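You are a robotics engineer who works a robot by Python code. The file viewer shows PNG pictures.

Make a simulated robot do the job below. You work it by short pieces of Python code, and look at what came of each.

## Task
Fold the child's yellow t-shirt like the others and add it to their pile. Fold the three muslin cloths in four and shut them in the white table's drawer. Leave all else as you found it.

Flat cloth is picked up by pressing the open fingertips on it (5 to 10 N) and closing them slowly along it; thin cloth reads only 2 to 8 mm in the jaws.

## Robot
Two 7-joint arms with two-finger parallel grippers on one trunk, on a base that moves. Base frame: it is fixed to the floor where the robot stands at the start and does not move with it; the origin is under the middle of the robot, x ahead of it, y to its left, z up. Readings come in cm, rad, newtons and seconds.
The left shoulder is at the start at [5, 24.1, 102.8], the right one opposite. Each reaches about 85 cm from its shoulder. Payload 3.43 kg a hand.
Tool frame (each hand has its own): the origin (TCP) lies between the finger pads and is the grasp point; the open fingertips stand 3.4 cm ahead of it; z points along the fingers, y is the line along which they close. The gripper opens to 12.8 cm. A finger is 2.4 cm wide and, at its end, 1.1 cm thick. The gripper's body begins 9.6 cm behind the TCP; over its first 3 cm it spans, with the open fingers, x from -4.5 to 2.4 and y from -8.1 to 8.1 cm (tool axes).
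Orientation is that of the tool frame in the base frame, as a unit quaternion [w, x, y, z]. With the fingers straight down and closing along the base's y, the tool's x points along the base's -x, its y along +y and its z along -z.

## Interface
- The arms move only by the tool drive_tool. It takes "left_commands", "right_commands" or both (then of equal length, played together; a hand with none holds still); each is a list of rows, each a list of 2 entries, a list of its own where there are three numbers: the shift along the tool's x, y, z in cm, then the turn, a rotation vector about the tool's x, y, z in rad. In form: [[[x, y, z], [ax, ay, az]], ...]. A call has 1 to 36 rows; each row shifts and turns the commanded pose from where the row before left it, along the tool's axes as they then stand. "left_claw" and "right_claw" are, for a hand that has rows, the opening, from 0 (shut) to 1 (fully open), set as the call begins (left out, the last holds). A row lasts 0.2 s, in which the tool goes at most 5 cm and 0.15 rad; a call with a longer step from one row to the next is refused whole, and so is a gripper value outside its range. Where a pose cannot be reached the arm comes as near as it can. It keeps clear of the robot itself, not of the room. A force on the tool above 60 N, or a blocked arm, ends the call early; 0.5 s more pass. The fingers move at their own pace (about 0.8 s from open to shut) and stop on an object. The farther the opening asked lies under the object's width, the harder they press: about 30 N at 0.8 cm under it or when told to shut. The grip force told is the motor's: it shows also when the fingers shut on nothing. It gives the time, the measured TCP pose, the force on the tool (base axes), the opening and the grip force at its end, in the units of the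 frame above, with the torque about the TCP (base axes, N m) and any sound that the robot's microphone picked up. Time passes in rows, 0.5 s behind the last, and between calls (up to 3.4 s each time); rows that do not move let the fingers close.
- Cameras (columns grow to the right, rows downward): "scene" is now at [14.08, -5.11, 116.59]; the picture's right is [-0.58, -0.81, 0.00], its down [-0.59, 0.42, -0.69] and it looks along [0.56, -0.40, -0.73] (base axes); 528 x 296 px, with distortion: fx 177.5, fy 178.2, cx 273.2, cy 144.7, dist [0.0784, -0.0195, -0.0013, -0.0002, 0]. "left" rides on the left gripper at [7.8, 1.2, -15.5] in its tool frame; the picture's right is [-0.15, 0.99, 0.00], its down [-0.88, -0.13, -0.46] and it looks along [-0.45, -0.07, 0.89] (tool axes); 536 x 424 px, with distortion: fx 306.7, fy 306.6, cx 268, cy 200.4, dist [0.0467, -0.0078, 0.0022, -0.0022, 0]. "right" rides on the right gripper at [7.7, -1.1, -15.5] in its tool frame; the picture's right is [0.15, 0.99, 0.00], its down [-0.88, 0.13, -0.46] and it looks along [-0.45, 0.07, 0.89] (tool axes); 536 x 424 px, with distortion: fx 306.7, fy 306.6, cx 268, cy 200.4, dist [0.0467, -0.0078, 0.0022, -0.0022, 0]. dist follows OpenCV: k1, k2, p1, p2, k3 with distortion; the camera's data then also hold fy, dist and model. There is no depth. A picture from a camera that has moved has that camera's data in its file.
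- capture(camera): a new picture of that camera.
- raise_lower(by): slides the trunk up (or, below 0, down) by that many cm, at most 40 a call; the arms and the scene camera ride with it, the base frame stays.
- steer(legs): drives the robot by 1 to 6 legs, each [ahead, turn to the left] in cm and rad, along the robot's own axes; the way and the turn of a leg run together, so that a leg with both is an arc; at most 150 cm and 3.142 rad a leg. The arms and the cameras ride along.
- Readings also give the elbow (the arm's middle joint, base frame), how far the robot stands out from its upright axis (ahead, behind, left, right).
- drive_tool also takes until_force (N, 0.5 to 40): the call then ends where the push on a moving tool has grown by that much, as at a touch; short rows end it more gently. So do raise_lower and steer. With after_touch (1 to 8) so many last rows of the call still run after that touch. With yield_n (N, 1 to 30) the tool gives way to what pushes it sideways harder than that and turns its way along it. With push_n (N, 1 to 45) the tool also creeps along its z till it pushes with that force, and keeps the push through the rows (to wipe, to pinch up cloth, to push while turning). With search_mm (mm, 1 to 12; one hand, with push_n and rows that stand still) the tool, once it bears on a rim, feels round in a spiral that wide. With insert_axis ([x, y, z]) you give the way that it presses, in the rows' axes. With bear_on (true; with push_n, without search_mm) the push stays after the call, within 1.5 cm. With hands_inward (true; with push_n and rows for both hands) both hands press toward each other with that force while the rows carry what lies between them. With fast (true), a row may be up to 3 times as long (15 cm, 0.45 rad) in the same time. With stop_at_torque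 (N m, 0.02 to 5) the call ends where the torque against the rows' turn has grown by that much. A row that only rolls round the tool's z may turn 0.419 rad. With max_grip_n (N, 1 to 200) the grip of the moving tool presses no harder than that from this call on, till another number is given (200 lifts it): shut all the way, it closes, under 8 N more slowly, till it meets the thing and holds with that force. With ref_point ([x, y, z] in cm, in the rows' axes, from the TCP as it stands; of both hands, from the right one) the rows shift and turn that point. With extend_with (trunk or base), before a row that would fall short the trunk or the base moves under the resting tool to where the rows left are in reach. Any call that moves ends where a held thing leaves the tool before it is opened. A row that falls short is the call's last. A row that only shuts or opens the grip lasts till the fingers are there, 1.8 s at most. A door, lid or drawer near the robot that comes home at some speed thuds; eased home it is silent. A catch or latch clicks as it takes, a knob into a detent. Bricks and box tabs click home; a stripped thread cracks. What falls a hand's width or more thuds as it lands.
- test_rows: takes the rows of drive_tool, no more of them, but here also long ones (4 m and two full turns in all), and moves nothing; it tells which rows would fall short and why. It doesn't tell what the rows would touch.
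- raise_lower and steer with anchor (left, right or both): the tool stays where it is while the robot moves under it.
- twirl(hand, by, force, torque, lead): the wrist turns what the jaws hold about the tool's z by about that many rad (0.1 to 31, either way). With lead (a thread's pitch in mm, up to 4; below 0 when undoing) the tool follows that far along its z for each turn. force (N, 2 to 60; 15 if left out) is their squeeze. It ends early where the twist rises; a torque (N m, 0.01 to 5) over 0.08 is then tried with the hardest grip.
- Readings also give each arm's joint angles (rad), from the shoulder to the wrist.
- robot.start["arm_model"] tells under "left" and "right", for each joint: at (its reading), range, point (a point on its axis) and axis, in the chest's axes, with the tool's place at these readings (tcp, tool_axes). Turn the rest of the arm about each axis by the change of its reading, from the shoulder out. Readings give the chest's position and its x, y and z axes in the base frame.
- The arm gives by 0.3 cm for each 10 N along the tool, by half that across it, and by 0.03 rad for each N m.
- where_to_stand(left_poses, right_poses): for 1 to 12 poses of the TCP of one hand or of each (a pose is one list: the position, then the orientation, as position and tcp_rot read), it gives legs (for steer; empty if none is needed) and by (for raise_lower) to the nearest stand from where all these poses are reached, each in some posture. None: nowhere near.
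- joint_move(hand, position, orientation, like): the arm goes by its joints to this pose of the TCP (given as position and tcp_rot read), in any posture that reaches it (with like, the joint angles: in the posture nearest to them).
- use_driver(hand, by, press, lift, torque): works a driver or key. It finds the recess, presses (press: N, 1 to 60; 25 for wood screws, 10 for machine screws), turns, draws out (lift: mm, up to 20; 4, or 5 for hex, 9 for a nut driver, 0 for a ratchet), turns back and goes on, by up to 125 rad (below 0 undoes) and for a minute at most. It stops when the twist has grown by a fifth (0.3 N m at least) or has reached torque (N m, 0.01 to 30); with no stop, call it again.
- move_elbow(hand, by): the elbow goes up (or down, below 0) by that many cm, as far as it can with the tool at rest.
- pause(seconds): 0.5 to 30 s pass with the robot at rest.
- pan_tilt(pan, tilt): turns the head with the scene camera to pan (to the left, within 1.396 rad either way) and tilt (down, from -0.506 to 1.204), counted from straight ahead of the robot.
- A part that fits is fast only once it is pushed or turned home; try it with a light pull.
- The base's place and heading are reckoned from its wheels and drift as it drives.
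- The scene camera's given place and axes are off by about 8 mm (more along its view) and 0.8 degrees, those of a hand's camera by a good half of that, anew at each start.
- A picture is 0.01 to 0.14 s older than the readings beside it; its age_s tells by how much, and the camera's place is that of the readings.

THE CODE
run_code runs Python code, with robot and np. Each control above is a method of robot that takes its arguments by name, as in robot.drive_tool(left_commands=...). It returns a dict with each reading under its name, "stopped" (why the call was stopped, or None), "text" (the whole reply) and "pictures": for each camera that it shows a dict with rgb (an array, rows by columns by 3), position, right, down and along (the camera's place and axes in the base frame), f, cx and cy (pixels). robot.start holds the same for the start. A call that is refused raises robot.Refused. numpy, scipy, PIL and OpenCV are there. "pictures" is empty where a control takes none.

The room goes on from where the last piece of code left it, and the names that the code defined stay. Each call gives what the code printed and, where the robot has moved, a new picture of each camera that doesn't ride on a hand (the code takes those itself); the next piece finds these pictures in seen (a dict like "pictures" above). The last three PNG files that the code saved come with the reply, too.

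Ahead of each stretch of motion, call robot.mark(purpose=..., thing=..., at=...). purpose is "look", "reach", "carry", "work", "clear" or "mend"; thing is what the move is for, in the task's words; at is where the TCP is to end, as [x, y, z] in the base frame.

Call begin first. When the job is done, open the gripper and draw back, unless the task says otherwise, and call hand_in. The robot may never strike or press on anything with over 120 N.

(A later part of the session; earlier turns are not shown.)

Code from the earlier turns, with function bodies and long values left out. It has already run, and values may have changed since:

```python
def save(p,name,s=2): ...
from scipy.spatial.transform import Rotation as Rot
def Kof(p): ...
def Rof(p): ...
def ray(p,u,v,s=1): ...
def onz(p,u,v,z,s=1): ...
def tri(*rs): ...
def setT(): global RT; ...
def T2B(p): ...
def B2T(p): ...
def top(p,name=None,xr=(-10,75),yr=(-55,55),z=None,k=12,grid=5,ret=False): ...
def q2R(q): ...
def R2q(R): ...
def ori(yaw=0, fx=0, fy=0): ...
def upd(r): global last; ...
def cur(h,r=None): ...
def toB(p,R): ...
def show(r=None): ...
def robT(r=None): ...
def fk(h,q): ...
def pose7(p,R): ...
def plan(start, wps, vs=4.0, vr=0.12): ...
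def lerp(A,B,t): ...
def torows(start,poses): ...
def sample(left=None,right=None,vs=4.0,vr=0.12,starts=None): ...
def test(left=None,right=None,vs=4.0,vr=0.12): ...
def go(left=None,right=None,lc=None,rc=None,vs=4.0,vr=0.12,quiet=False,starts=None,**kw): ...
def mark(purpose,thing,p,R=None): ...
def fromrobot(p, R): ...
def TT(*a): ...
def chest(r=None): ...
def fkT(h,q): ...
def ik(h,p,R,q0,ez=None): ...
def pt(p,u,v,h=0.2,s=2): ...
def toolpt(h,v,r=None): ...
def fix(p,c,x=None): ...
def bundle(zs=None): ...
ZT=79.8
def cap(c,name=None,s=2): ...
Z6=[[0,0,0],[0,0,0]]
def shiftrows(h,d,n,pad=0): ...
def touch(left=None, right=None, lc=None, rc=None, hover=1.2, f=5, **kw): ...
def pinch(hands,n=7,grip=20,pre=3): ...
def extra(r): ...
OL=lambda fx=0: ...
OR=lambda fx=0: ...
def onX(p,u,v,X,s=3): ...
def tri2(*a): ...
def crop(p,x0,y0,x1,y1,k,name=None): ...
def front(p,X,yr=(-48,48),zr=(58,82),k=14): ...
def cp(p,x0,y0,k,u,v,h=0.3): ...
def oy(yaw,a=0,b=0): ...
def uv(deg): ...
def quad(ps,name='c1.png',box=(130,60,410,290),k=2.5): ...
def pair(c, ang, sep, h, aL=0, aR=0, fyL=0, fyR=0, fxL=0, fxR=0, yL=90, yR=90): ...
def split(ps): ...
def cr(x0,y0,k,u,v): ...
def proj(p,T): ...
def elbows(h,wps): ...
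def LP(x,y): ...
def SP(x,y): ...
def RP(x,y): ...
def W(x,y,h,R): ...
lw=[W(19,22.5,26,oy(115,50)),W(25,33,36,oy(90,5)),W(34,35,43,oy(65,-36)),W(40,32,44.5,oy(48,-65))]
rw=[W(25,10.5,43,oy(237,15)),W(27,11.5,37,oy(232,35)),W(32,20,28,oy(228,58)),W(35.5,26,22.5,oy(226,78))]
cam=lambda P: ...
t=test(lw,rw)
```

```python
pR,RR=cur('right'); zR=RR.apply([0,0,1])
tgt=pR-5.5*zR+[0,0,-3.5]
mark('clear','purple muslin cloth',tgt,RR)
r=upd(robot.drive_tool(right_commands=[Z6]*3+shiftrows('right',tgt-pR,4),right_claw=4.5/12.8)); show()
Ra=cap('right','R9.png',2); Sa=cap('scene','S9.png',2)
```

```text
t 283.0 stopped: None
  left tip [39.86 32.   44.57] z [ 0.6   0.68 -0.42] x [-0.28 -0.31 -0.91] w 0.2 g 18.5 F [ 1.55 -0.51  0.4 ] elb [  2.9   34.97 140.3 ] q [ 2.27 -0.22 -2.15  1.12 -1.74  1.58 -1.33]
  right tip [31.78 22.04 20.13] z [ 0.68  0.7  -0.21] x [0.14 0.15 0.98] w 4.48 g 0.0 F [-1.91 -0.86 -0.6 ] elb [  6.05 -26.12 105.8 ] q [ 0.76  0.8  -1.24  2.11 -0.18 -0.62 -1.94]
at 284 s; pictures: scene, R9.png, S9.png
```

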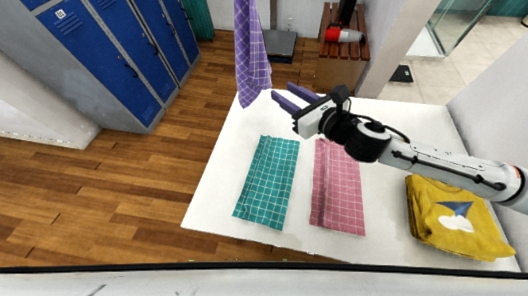

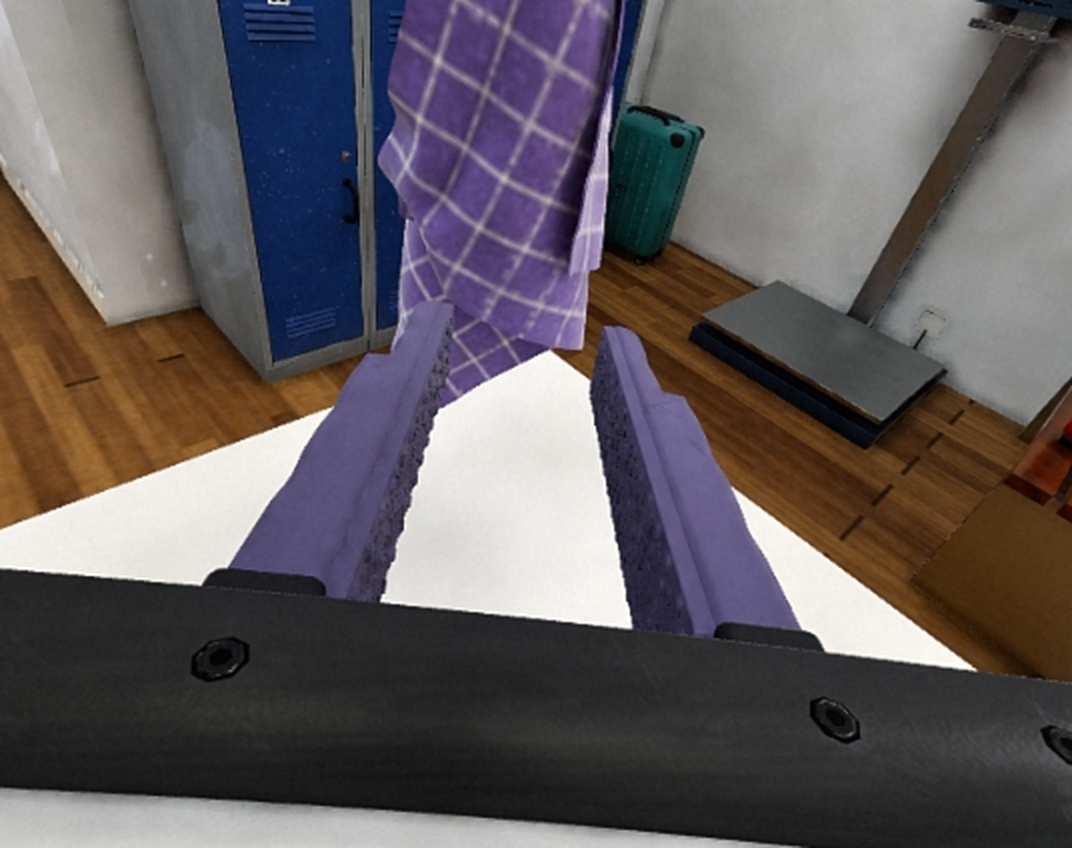

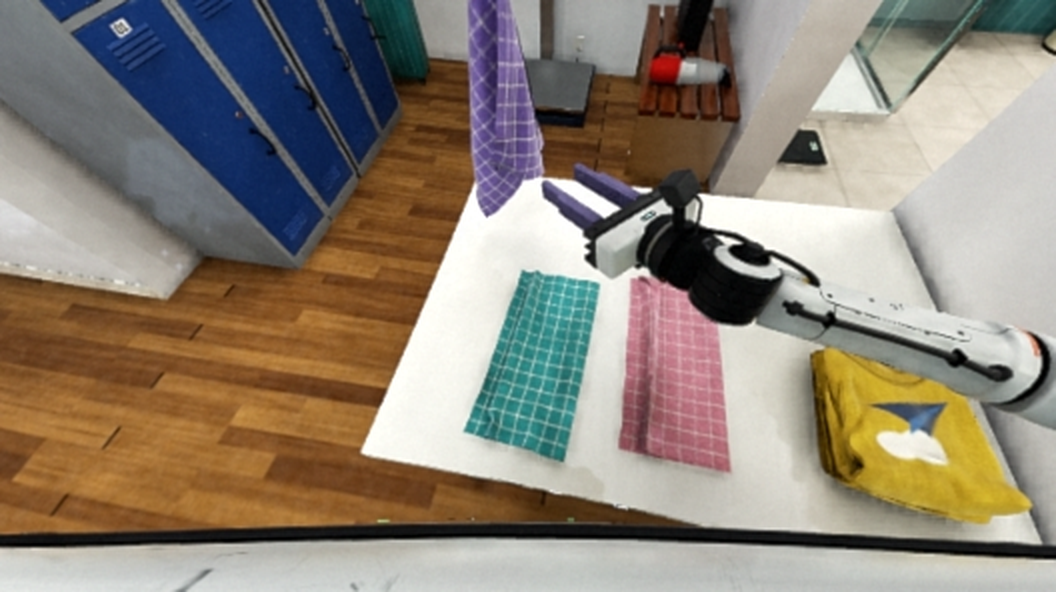

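```python
Ra=cap('right'); Sa=cap('scene'); La=cap('left')
crop(Ra,170,0,340,215,5,'c1.png'); crop(Sa,215,0,295,120,9,'c2.png'); crop(La,170,0,340,200,4,'c3.png')
```

```text
at 287 s; pictures: c1.png, c2.png, c3.png
```

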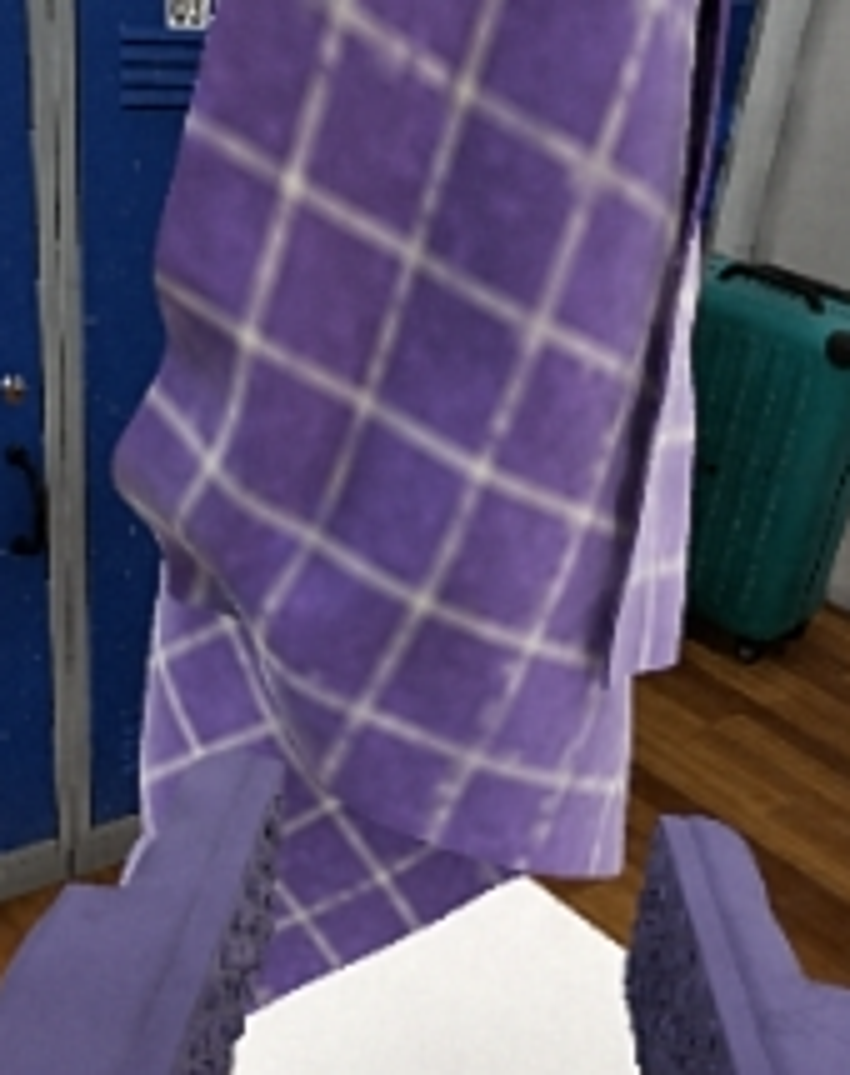

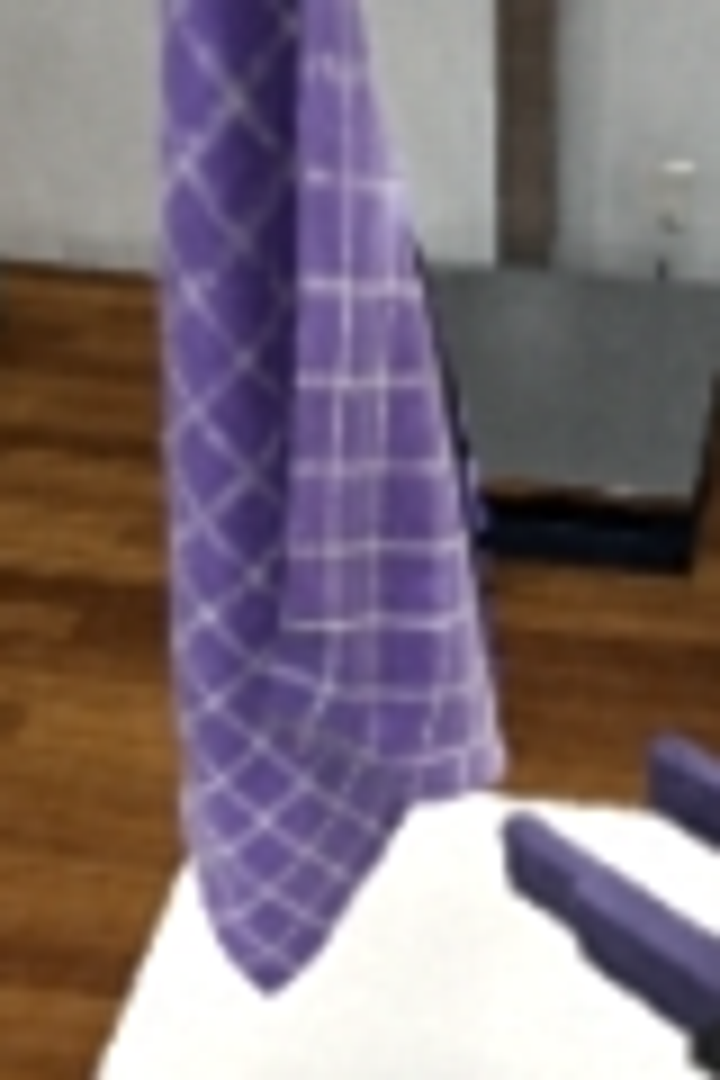

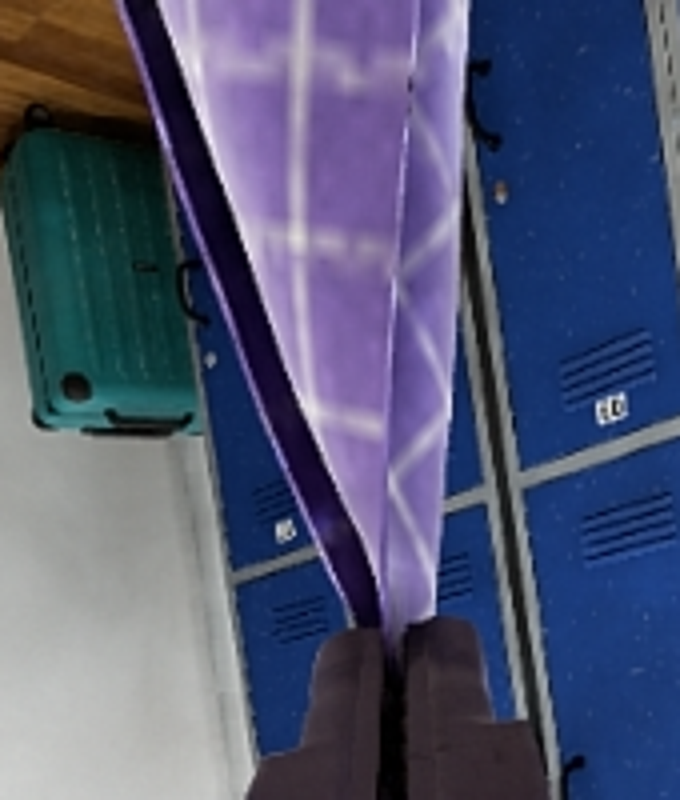

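```python
def RP(x,y): return (Ra,170+x/5,y/5,1)
def SP(x,y): return (Sa,215+x/9,y/9,1)
print(B2T(Ra['position'])-[0,0,ZT])
for n_,(x,y) in dict(D=(607,688),Db=(680,665),up1=(638,575),up2=(662,440),up3=(695,240),flute=(622,875),Afold=(120,470)).items():
    print(n_)
    for h in ((16,17,18,19,20,21,22) if n_ in('D','Db','flute','Afold') else (20,22,24,26)):
        xy=pt(Ra,170+x/5,y/5,h,1); q=proj(Sa,(*xy,h)); print('   ',h,np.round(xy,1),'scene crop',np.round([(q[0]-215)*9,q[1]*9]),'dist',round(np.linalg.norm(np.r_[xy,h]-cur('left')[0]),1))
```

```text
[20.04 11.25 31.22]
D
    16 [43.5 29.8] scene crop [428. 657.] dist 28.9
    17 [41.9 28.5] scene crop [451. 663.] dist 27.9
    18 [40.4 27.3] scene crop [475. 669.] dist 27.0
    19 [38.9 26.1] scene crop [500. 676.] dist 26.3
    20 [37.3 24.9] scene crop [528. 683.] dist 25.7
    21 [35.8 23.7] scene crop [556. 691.] dist 25.3
    22 [34.2 22.5] scene crop [588. 699.] dist 25.1
Db
    16 [45.8 29.7] scene crop [441. 619.] dist 29.3
    17 [44.1 28.5] scene crop [463. 626.] dist 28.1
    18 [42.4 27.3] scene crop [486. 634.] dist 27.1
    19 [40.7 26.1] scene crop [511. 642.] dist 26.3
    20 [39.  24.9] scene crop [537. 650.] dist 25.6
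    21 [37.3 23.7] scene crop [565. 660.] dist 25.1
    22 [35.7 22.4] scene crop [595. 670.] dist 24.9
up1
    20 [40.9 27.6] scene crop [468. 607.] dist 25.0
    22 [37.2 24.7] scene crop [533. 631.] dist 23.9
    24 [33.5 21.8] scene crop [608. 659.] dist 23.8
    26 [29.8 18.9] scene crop [697. 691.] dist 24.9
up2
    20 [46.5 32.2] scene crop [373. 497.] dist 25.5
    22 [41.8 28.5] scene crop [446. 533.] dist 22.9
    24 [37.1 24.7] scene crop [531. 574.] dist 22.0
    26 [32.4 21. ] scene crop [633. 623.] dist 22.8
up3
    20 [60.6 43.8] scene crop [173. 265.] dist 34.2
    22 [53.4 38. ] scene crop [258. 321.] dist 27.0
    24 [46.1 32.2] scene crop [361. 388.] dist 21.5
    26 [38.9 26.4] scene crop [488. 470.] dist 19.4
flute
    16 [38.7 24.7] scene crop [539. 758.] dist 29.5
    17 [37.5 23.8] scene crop [559. 760.] dist 28.9
    18 [36.2 22.9] scene crop [579. 762.] dist 28.3
    19 [35.  22.1] scene crop [600. 764.] dist 27.9
    20 [33.8 21.2] scene crop [623. 767.] dist 27.5
    21 [32.6 20.3] scene crop [648. 770.] dist 27.3
    22 [31.3 19.4] scene crop [674. 772.] dist 27.2
Afold
    16 [40.  43.2] scene crop [ 54. 673.] dist 30.7
    17 [38.7 41.1] scene crop [ 92. 679.] dist 29.1
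    18 [37.4 39. ] scene crop [131. 685.] dist 27.6
    19 [36.1 36.9] scene crop [173. 692.] dist 26.3
    20 [34.8 34.8] scene crop [218. 698.] dist 25.2
    21 [33.5 32.7] scene crop [266. 705.] dist 24.4
    22 [32.2 30.6] scene crop [316. 713.] dist 23.9
at 287 s; pictures: none, as the robot has not moved
```

```python
Dp=np.array([39.0,26.2,18.9]); AZ=202
RG=oy(AZ,78); zG=RG.apply([0,0,1])
pG=Dp+np.r_[-1.9*uv(AZ),0.8]
rw=[(pG-7.5*zG,RG)]
t=test(None,rw+[(pG,RG)]); elbows('right',rw)
if 'every row' in t['text']:
    mark('reach','purple muslin cloth',pG,RG)
    r=go(None,rw,rc=3.2,vs=2.5)
    Rb=cap('right'); Sb=cap('scene'); crop(Rb,180,0,350,215,5,'c1.png'); crop(Sb,215,0,295,120,9,'c2.png')
```

```text
6 rows: every row is in reach
[32.3 22.6 20.4] err 0.0 elbow [  6.5 -23.9  24.3] wrist [12.1  5.6 26.1] q [ 0.74  0.71 -1.23  2.12 -0.24 -0.79 -1.93]
[34.  24.2 21.3] err 0.0 elbow [  7.5 -15.   20.4] wrist [ 9.5 14.3 26.9] q [ 0.71  0.4  -1.22  2.03 -0.42 -1.25 -1.93]
[34.  24.2 21.3] err 0.0 elbow [  7.5 -15.   20.4] wrist [ 9.5 14.3 26.9] q [ 0.71  0.4  -1.22  2.03 -0.42 -1.25 -1.93]
shoulder [-13.6  -8.2  42.1]
t 289.5 stopped: None
  left tip [39.85 31.98 44.56] z [ 0.6   0.68 -0.42] x [-0.28 -0.31 -0.91] w 0.2 g 18.3 F [ 1.43 -1.22  0.1 ] elb [  2.9   34.97 140.3 ] q [ 2.27 -0.22 -2.15  1.12 -1.74  1.58 -1.33]
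  right tip [33.95 24.24 21.25] z [ 0.91  0.37 -0.2 ] x [0.19 0.07 0.98] w 3.17 g 0.0 F [-1.65 -0.96  0.5 ] elb [  7.4  -14.98 100.  ] q [ 0.7   0.39 -1.22  2.03 -0.42 -1.24 -1.93]
   ["right joints allow a turn about the tool's z of: [1.92, -2.443]"]
at 290 s; pictures: scene, c1.png, c2.png
```

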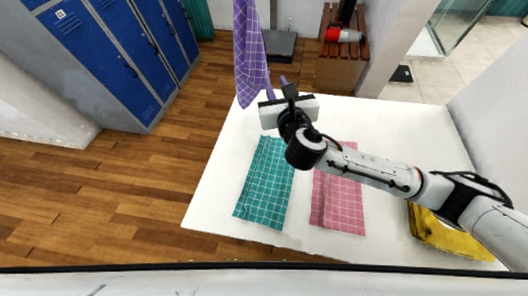

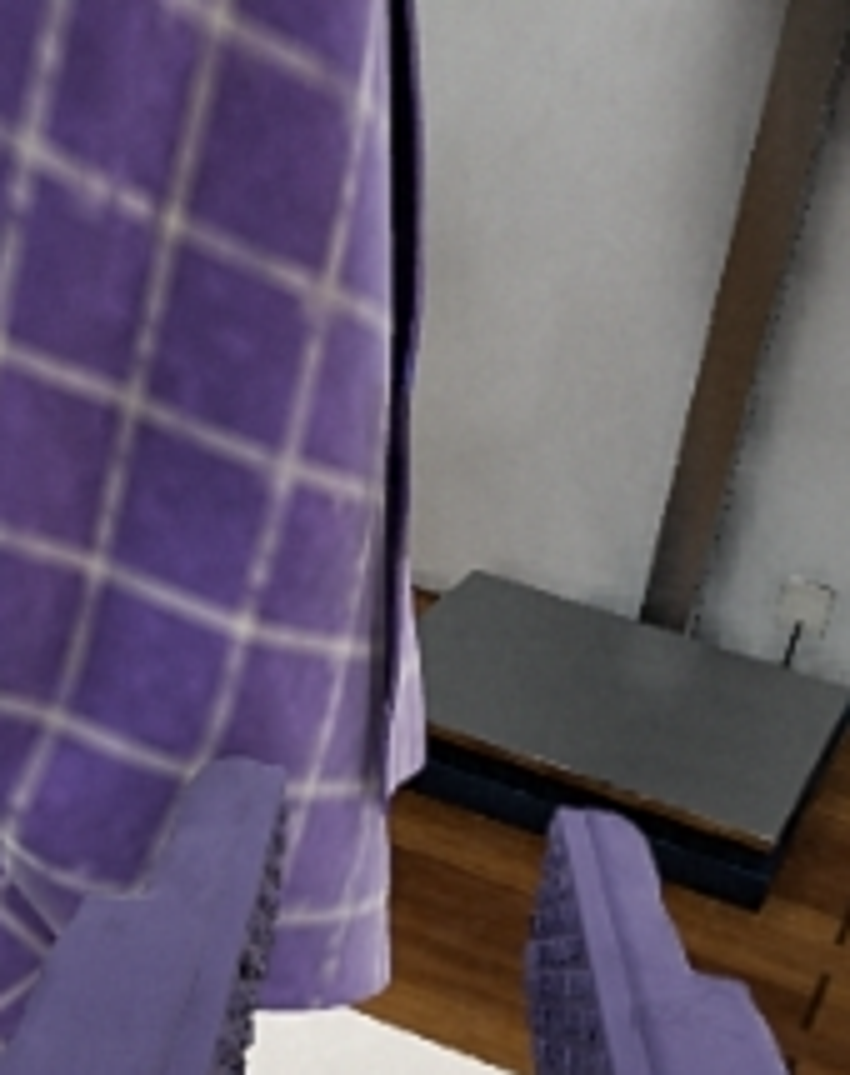

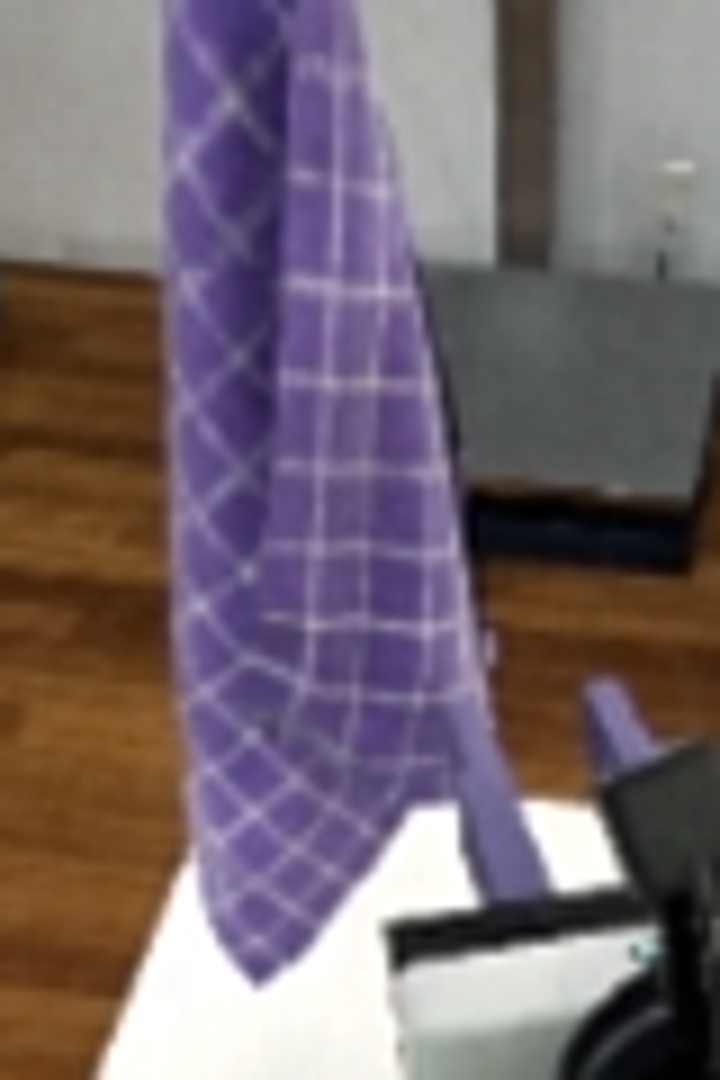

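```python
lw=[W(38,35,44.5,oy(38,-48)),W(34,38,44,oy(22,-22))]
rw=[W(31.5,21.5,21.3,oy(222,78)),W(31,21,21,oy(245,78))]
t=test(lw,rw); elbows('right',rw); elbows('left',lw)
t=test(None,rw+[W(32,27,20,oy(265,78)),W(30,25,25,oy(300,40)),W(29,30,30,ori(350,5,25))])
```

```text
8 rows: every row is in reach
[33.2 23.4 21.3] err 0.0 elbow [  7.1 -18.6  21.4] wrist [ 9.9 10.9 26.8] q [ 0.71  0.52 -1.21  2.09 -0.35 -1.11 -1.93]
[31.4 21.4 21.2] err 0.0 elbow [  6. -27.  27.] wrist [13.3  2.2 26.9] q [ 0.79  0.84 -1.24  2.15 -0.16 -0.61 -1.93]
[31. 21. 21.] err 0.0 elbow [  7.2 -29.4  33.1] wrist [19.8 -2.9 26.6] q [ 1.07  0.97 -1.48  1.96 -0.06 -0.06 -1.89]
[31. 21. 21.] err 0.0 elbow [  7.2 -29.4  33.1] wrist [19.8 -2.9 26.6] q [ 1.07  0.97 -1.48  1.96 -0.06 -0.06 -1.89]
shoulder [-13.6  -8.2  42.1]
[39.3 32.9 44.5] err 0.0 elbow [ 2.3 37.9 61.7] wrist [22.8 16.3 58.1] q [ 2.3  -0.12 -2.1   1.2  -1.7   1.55 -1.39]
[37.3 35.5 44.4] err 0.0 elbow [ 0.7 45.6 62.6] wrist [22.2 24.6 64. ] q [ 2.32  0.13 -1.97  1.28 -1.55  1.48 -1.67]
[34.8 37.4 44.1] err 0.0 elbow [ 0.4 49.6 61.3] wrist [23.7 31.8 68.1] q [ 2.27  0.27 -1.86  1.18 -1.36  1.56 -2.04]
[34. 38. 44.] err 0.0 elbow [ 0.6 50.3 60.7] wrist [24.6 34.2 69. ] q [ 2.25  0.29 -1.83  1.12 -1.29  1.61 -2.16]
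shoulder [-21.8  39.3  42.1]
26 rows: right hand would fall short: row 20, 21, 22, 23, 24, 25, 26 (row 20: the arm would meet the other arm; short by 0.9 cm and 0.122 rad; the last pose is in reach with the trunk moved by -20.0 cm; with extend_with the robot looks for a place from which the rows are in reach)
at 290 s; pictures: scene
```

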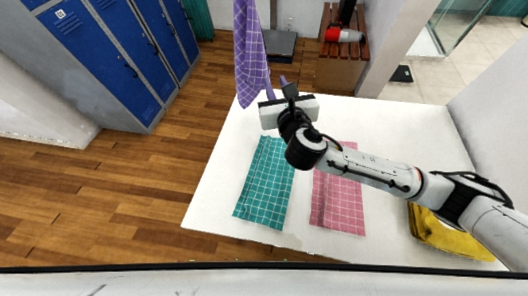

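```python
rw=[W(32,22,21.3,oy(218,78)),W(31.5,22.5,21,oy(235,78))]
t=test(lw,rw)
if 'every row' in t['text']:
    mark('work','purple muslin cloth',*lw[-1])
    r=go(lw,rw,vs=2,vr=0.1)
    Rb=cap('right','R9.png',2); Sb=cap('scene','S9.png',2)
```

```text
8 rows: every row is in reach
t 292.3 stopped: None
  left tip [33.93 37.98 43.94] z [ 0.35  0.13 -0.93] x [-0.86 -0.35 -0.37] w 0.2 g 18.1 F [ 2.49 -1.62  0.4 ] elb [  0.48  50.33 140.6 ] q [ 2.25  0.29 -1.84  1.12 -1.28  1.6  -2.16]
  right tip [31.48 22.46 20.99] z [ 0.56  0.8  -0.21] x [0.12 0.18 0.98] w 3.17 g 0.0 F [-1.53 -1.24 -0.7 ] elb [  6.8  -27.53 108.8 ] q [ 0.88  0.87 -1.3   2.06 -0.02 -0.39 -2.01]
   ["left joints allow a turn about the tool's z of: [0.873, -5.411]", "right joints allow a turn about the tool's z of: [4.363, -2.443]"]
at 293 s; pictures: scene, R9.png, S9.png
```

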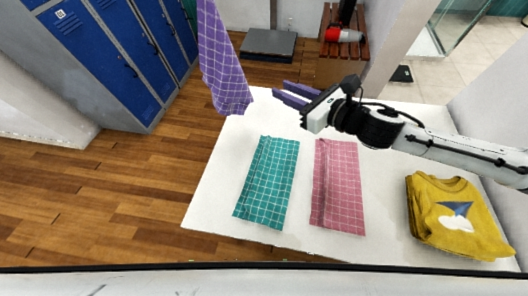

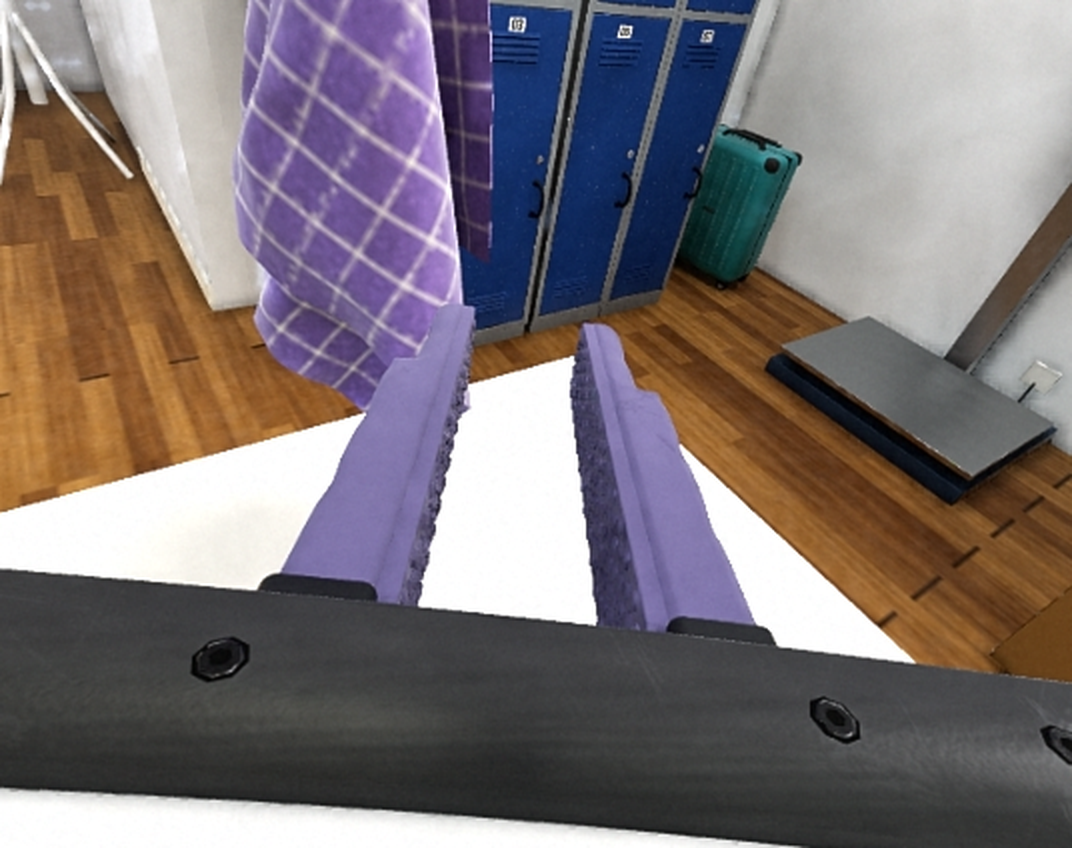

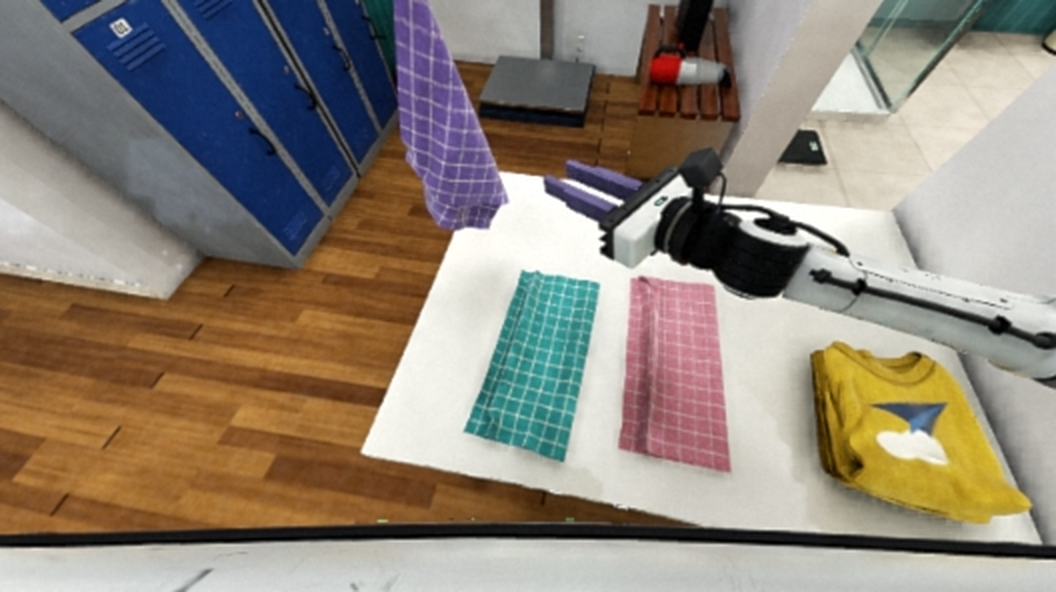

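```python
Rb=cap('right'); Sb=cap('scene'); Lb=cap('left','L9.png',2)
crop(Rb,100,0,300,215,5,'c1.png'); crop(Sb,190,0,270,120,9,'c2.png')
```

```text
at 297 s; pictures: L9.png, c1.png, c2.png
```

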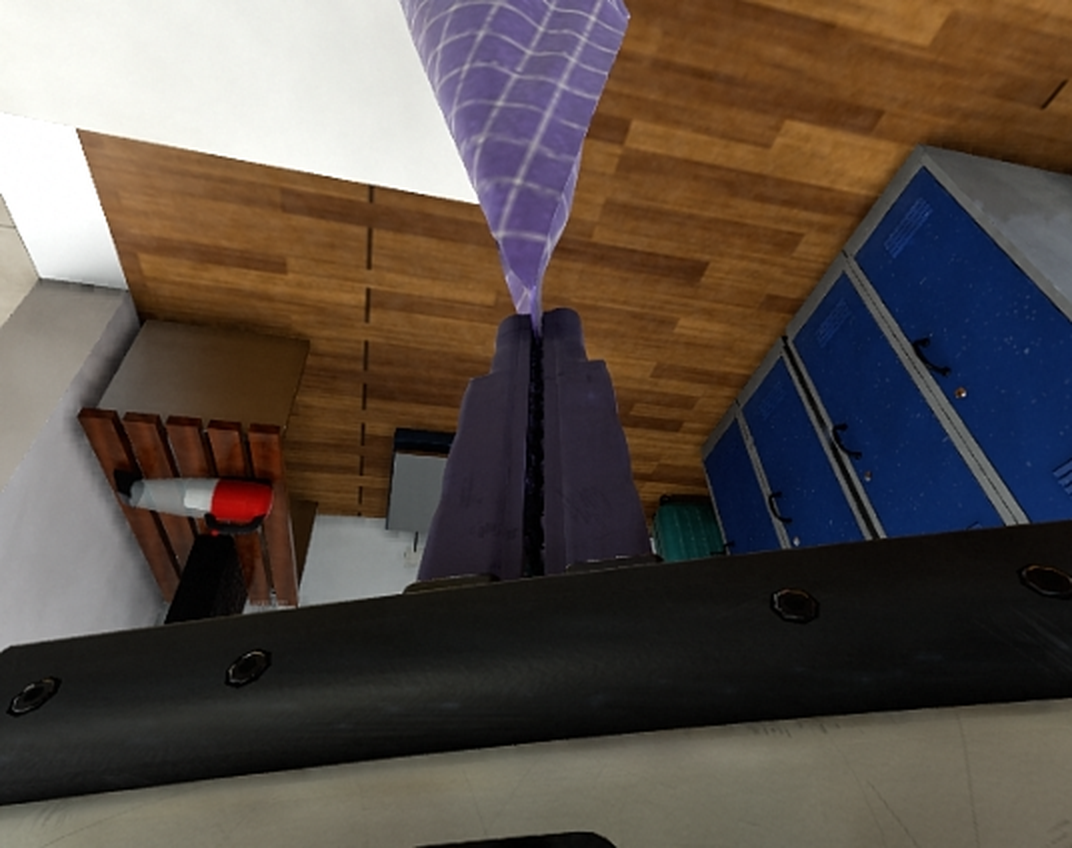

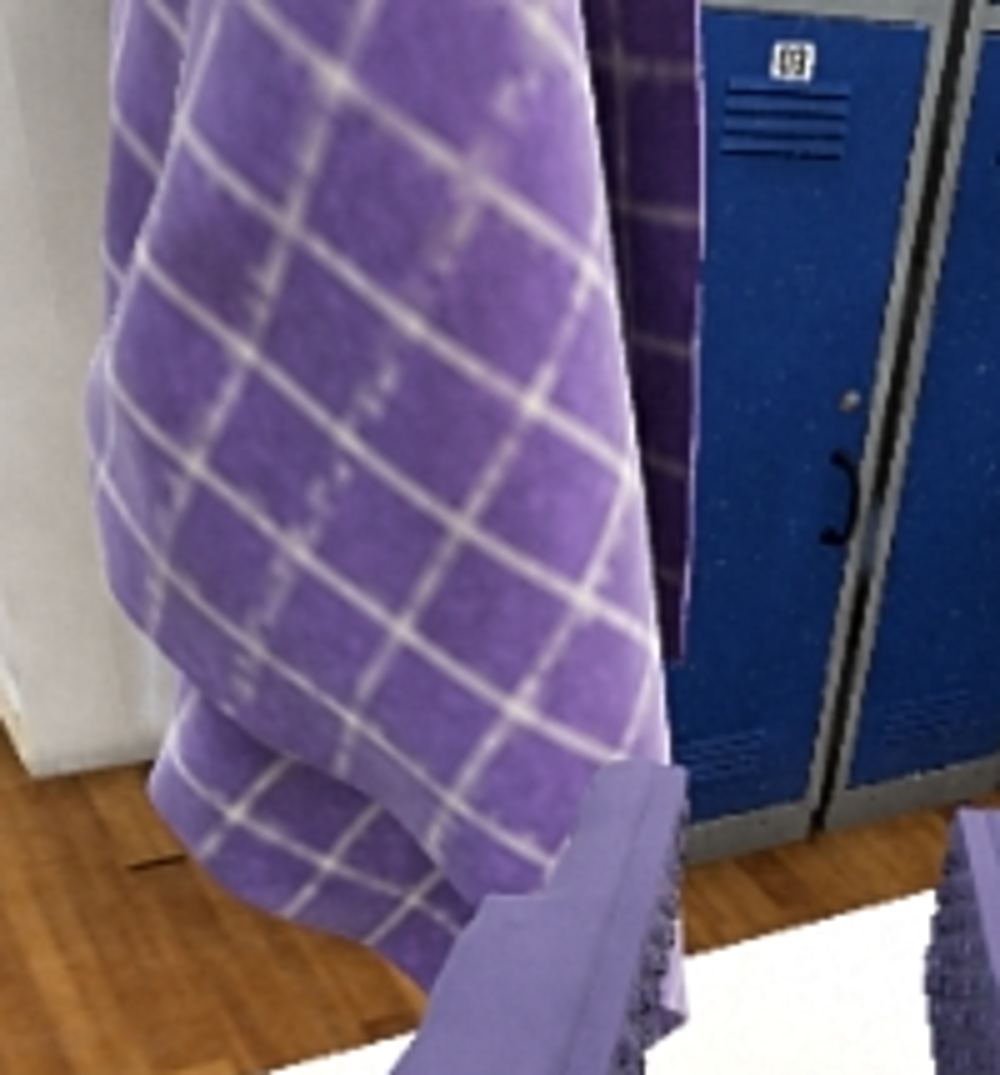

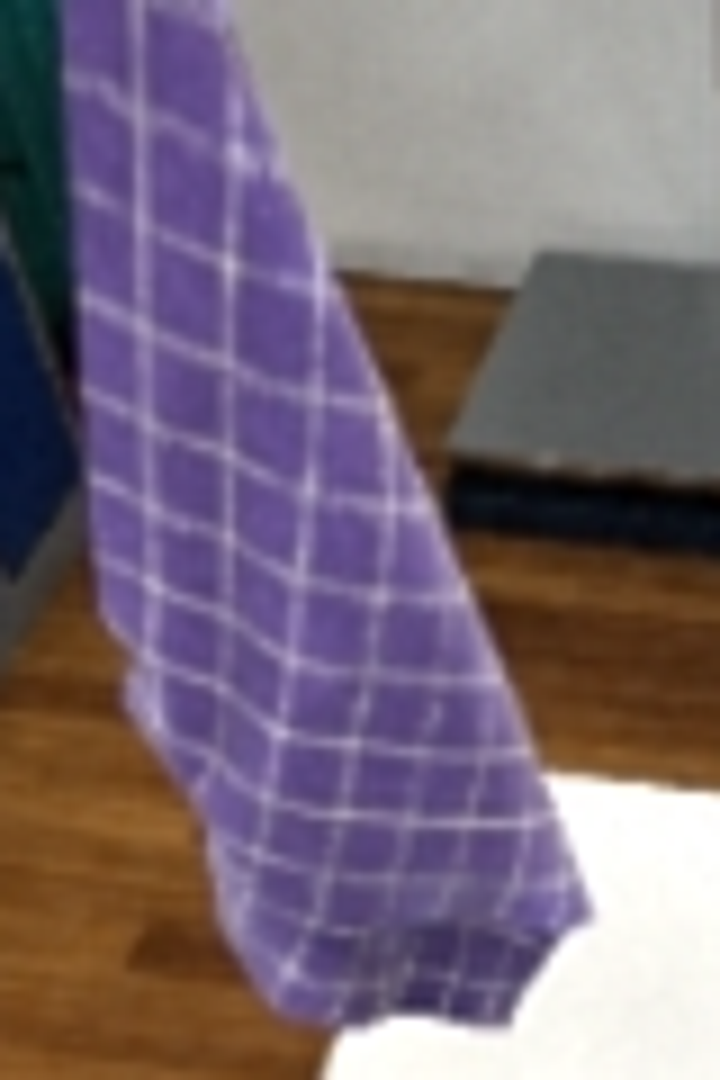

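```python
for n_,(x,y) in dict(D=(682,660),l1=(686,585),l2=(690,480),l3=(692,352),l4=(698,217),l5=(700,72),flute=(686,1020)).items():
    print(n_,[(h,list(np.round(pt(Rb,100+x/5,y/5,h,1),1))) for h in {'D':(16,17,18,19),'l1':(18,19,20),'l2':(20,21,22),'l3':(22.5,23.5,24.5),'l4':(25,26,27),'l5':(27,28,29),'flute':(13,14,15,16)}[n_]])
print('flute',tri2((Rb,100+686/5,1020/5,1),(Sb,190+595/9,915/9,1)))
# grid spacing from crossings seen by both cameras
print(tri2((Rb,100+460/5,527/5,1),(Sb,190+430/9,755/9,1)),tri2((Rb,100+400/5,628/5,1),(Sb,190+415/9,822/9,1)),tri2((Rb,100+532/5,402/5,1),(Sb,190+440/9,678/9,1)))
```

```text
D [(16, [np.float64(37.6), np.float64(36.0)]), (17, [np.float64(36.6), np.float64(34.4)]), (18, [np.float64(35.6), np.float64(32.8)]), (19, [np.float64(34.6), np.float64(31.2)])]
l1 [(18, [np.float64(37.3), np.float64(35.6)]), (19, [np.float64(36.2), np.float64(33.8)]), (20, [np.float64(35.0), np.float64(32.0)])]
l2 [(20, [np.float64(37.5), np.float64(36.1)]), (21, [np.float64(36.1), np.float64(34.0)]), (22, [np.float64(34.8), np.float64(31.8)])]
l3 [(22.5, [np.float64(37.3), np.float64(36.1)]), (23.5, [np.float64(35.6), np.float64(33.4)]), (24.5, [np.float64(34.0), np.float64(30.7)])]
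l4 [(25, [np.float64(36.8), np.float64(35.5)]), (26, [np.float64(34.7), np.float64(32.0)]), (27, [np.float64(32.5), np.float64(28.4)])]
l5 [(27, [np.float64(37.2), np.float64(36.5)]), (28, [np.float64(34.1), np.float64(31.3)]), (29, [np.float64(31.1), np.float64(26.2)])]
flute [(13, [np.float64(33.7), np.float64(28.4)]), (14, [np.float64(33.1), np.float64(27.5)]), (15, [np.float64(32.5), np.float64(26.5)]), (16, [np.float64(31.8), np.float64(25.6)])]
flute (array([35.18, 30.59, 10.8 ]), [0.04, 0.04])
(array([31.79, 34.36, 20.3 ]), [0.08, 0.08]) (array([30.92, 35.  , 18.22]), [0.03, 0.03]) (array([32.84, 33.92, 22.49]), [0.17, 0.17])
at 297 s; pictures: none, as the robot has not moved
```

```python
lw=[W(30,37.5,44,oy(17,-22)),W(26.5,37,44,oy(12,-22))]
Dp=np.array([28.8,33.3,16.8]); AZ=280
RG=oy(AZ,76); zG=RG.apply([0,0,1]); pG=Dp+np.r_[-1.9*uv(AZ),0.8]
rw=[W(31.5,24,20.5,oy(258,77)),(pG-9*zG,RG)]
t=test(lw,rw); elbows('right',rw)
t2=test(lw+[lw[-1]],rw+[(pG,RG)])
if 'every row' in t2['text']:
    mark('reach','purple muslin cloth',pG,RG)
    r=go(lw,rw,vs=2,vr=0.1)
    Rc=cap('right','R9.png',2); Sc=cap('scene','S9.png',2)
```

```text
7 rows: every row is in reach
[31.5 22.9 20.9] err 0.0 elbow [  7.9 -27.9  31.3] wrist [18.8 -0.2 26.7] q [ 1.01  0.9  -1.42  1.98  0.06 -0.21 -2.03]
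[31.3 24.3 20.4] err 0.0 elbow [ 11.4 -25.6  35.9] wrist [27.  -1.6 26.5] q [ 1.31  0.82 -1.7   1.66 -0.05  0.34 -1.84]
[30.  26.6 19.8] err 0.0 elbow [ 14.8 -19.5  36.4] wrist [34.5  0.8 26.3] q [ 1.37  0.6  -1.76  1.27 -0.11  0.84 -1.81]
[30.  26.6 19.8] err 0.0 elbow [ 14.8 -19.5  36.4] wrist [34.5  0.8 26.3] q [ 1.37  0.6  -1.76  1.27 -0.11  0.84 -1.81]
shoulder [-13.6  -8.2  42.1]
9 rows: every row is in reach
t 299.7 stopped: None
  left tip [26.53 37.01 44.05] z [ 0.37  0.08 -0.93] x [-0.91 -0.2  -0.38] w 0.2 g 18.9 F [ 1.45 -0.55 -1.3 ] elb [ -3.91  55.7  141.6 ] q [ 2.35  0.5  -1.79  1.52 -1.24  1.58 -2.12]
  right tip [29.9  26.58 19.78] z [-0.17  0.96 -0.24] x [-0.04  0.24  0.97] w 3.17 g 0.0 F [-1.02 -0.9  -0.8 ] elb [ 15.3  -18.88 118.2 ] q [ 1.45  0.58 -1.9   1.27  0.05  0.84 -1.91]
   ["left joints allow a turn about the tool's z of: [0.873, -5.411]", "right joints allow a turn about the tool's z of: [5.236, -1.571]"]
at 300 s; pictures: scene, R9.png, S9.png
```

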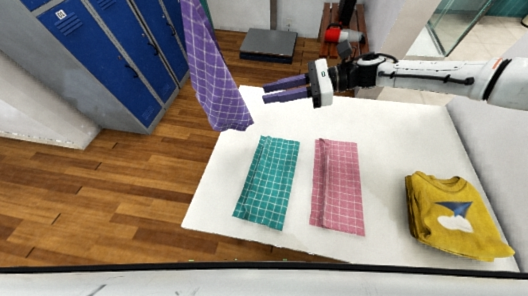

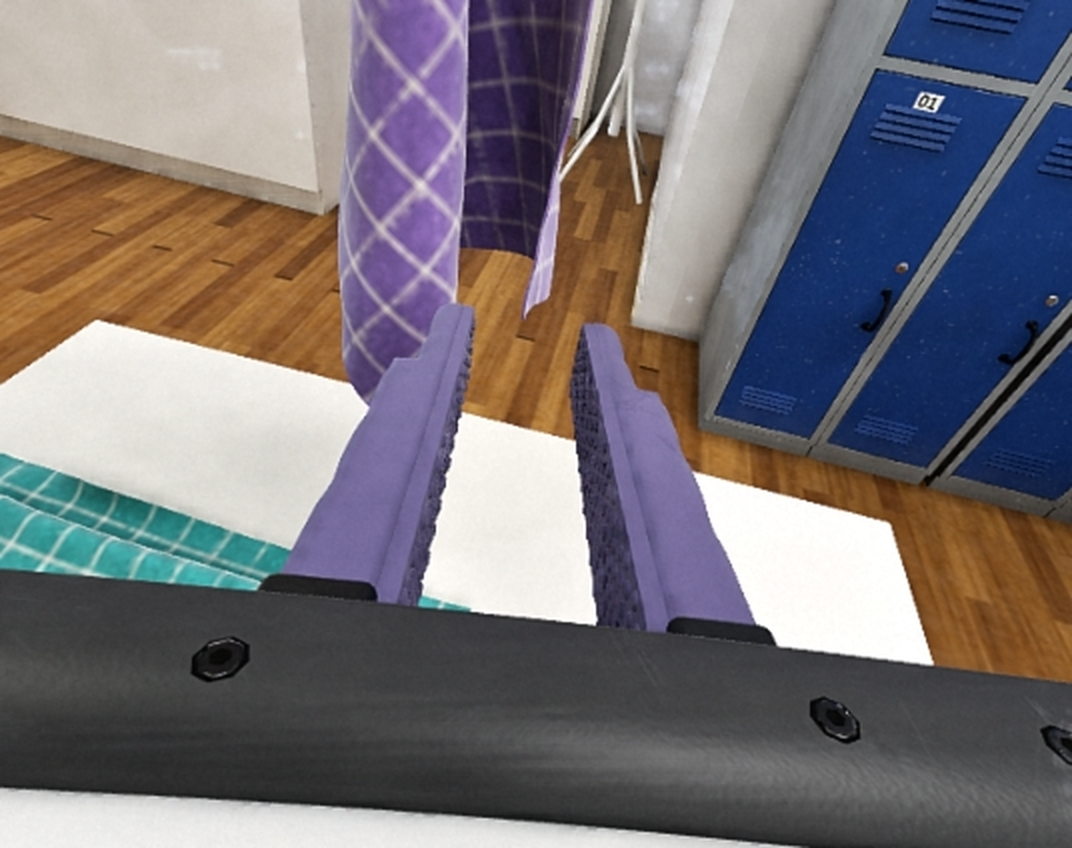

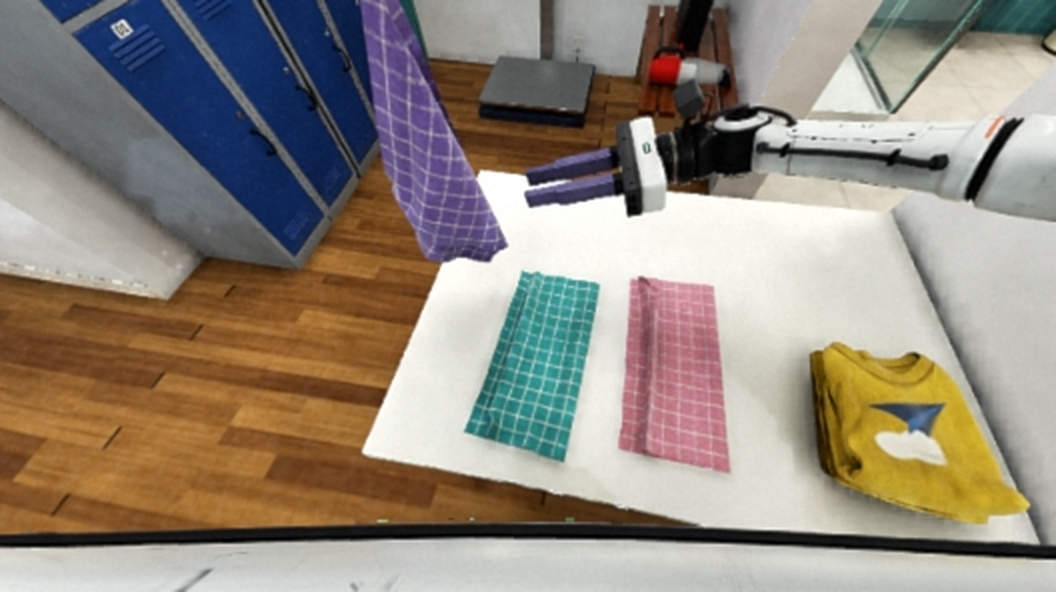

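```python
Rc=cap('right'); crop(Rc,200,40,330,200,6,'c1.png')
def rayT(p,u,v):
    a=np.r_[pt(p,u,v,10,1),10]; o=B2T(p['position'])-[0,0,ZT]; d=a-o; return o,d/np.linalg.norm(d)
o1,d1=rayT(Rb,100+682/5,660/5); Rz=Rot.from_euler('z',-10,degrees=True)
o1=Rz.apply(o1-np.array([33.93,37.98,43.94]))+cur('left')[0]; d1=Rz.apply(d1)
for u,v in [(525/2,317/2)]:
    o2,d2=rayT(Rc,u,v); s=np.linalg.lstsq(np.c_[d1,-d2],o2-o1,rcond=None)[0]; print(o1+s[0]*d1,o2+s[1]*d2)
```

```text
[28.86 33.4  16.87] [28.86 33.23 16.61]
at 304 s; pictures: c1.png
```

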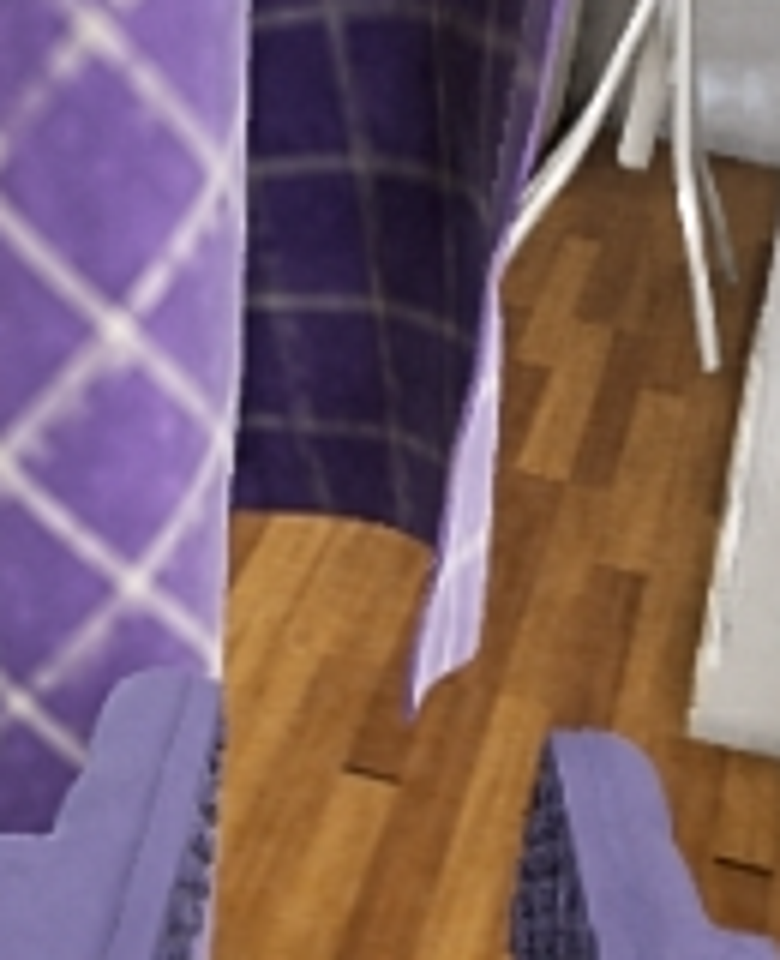

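```python
Dp=np.array([29.1,33.3,16.7])
pG=Dp+np.r_[-1.9*uv(AZ),0.8]+[0.5,0,0]
mark('reach','purple muslin cloth',pG,RG)
r=go(None,[(pG-4*zG,RG),(pG,RG)],rc=2.8,vs=2)
Ra=cap('right'); Sa=cap('scene'); crop(Ra,200,60,330,240,6,'c1.png'); crop(Sa,200,60,290,140,9,'c2.png')
```

```text
t 305.2 stopped: None
  left tip [26.55 37.05 44.03] z [ 0.37  0.08 -0.93] x [-0.91 -0.2  -0.38] w 0.2 g 18.2 F [ 1.46 -0.33 -0.5 ] elb [ -3.91  55.7  141.6 ] q [ 2.35  0.5  -1.79  1.52 -1.24  1.58 -2.12]
  right tip [29.35 35.2  17.53] z [-0.17  0.96 -0.24] x [-0.04  0.24  0.97] w 2.77 g 0.1 F [-0.72 -1.09 -1.2 ] elb [ 16.52 -12.09 115.6 ] q [ 1.37  0.35 -1.85  1.11  0.04  0.76 -1.89]
   ["right joints allow a turn about the tool's z of: [5.236, -1.571]"]
at 305 s; pictures: scene, c1.png, c2.png
```

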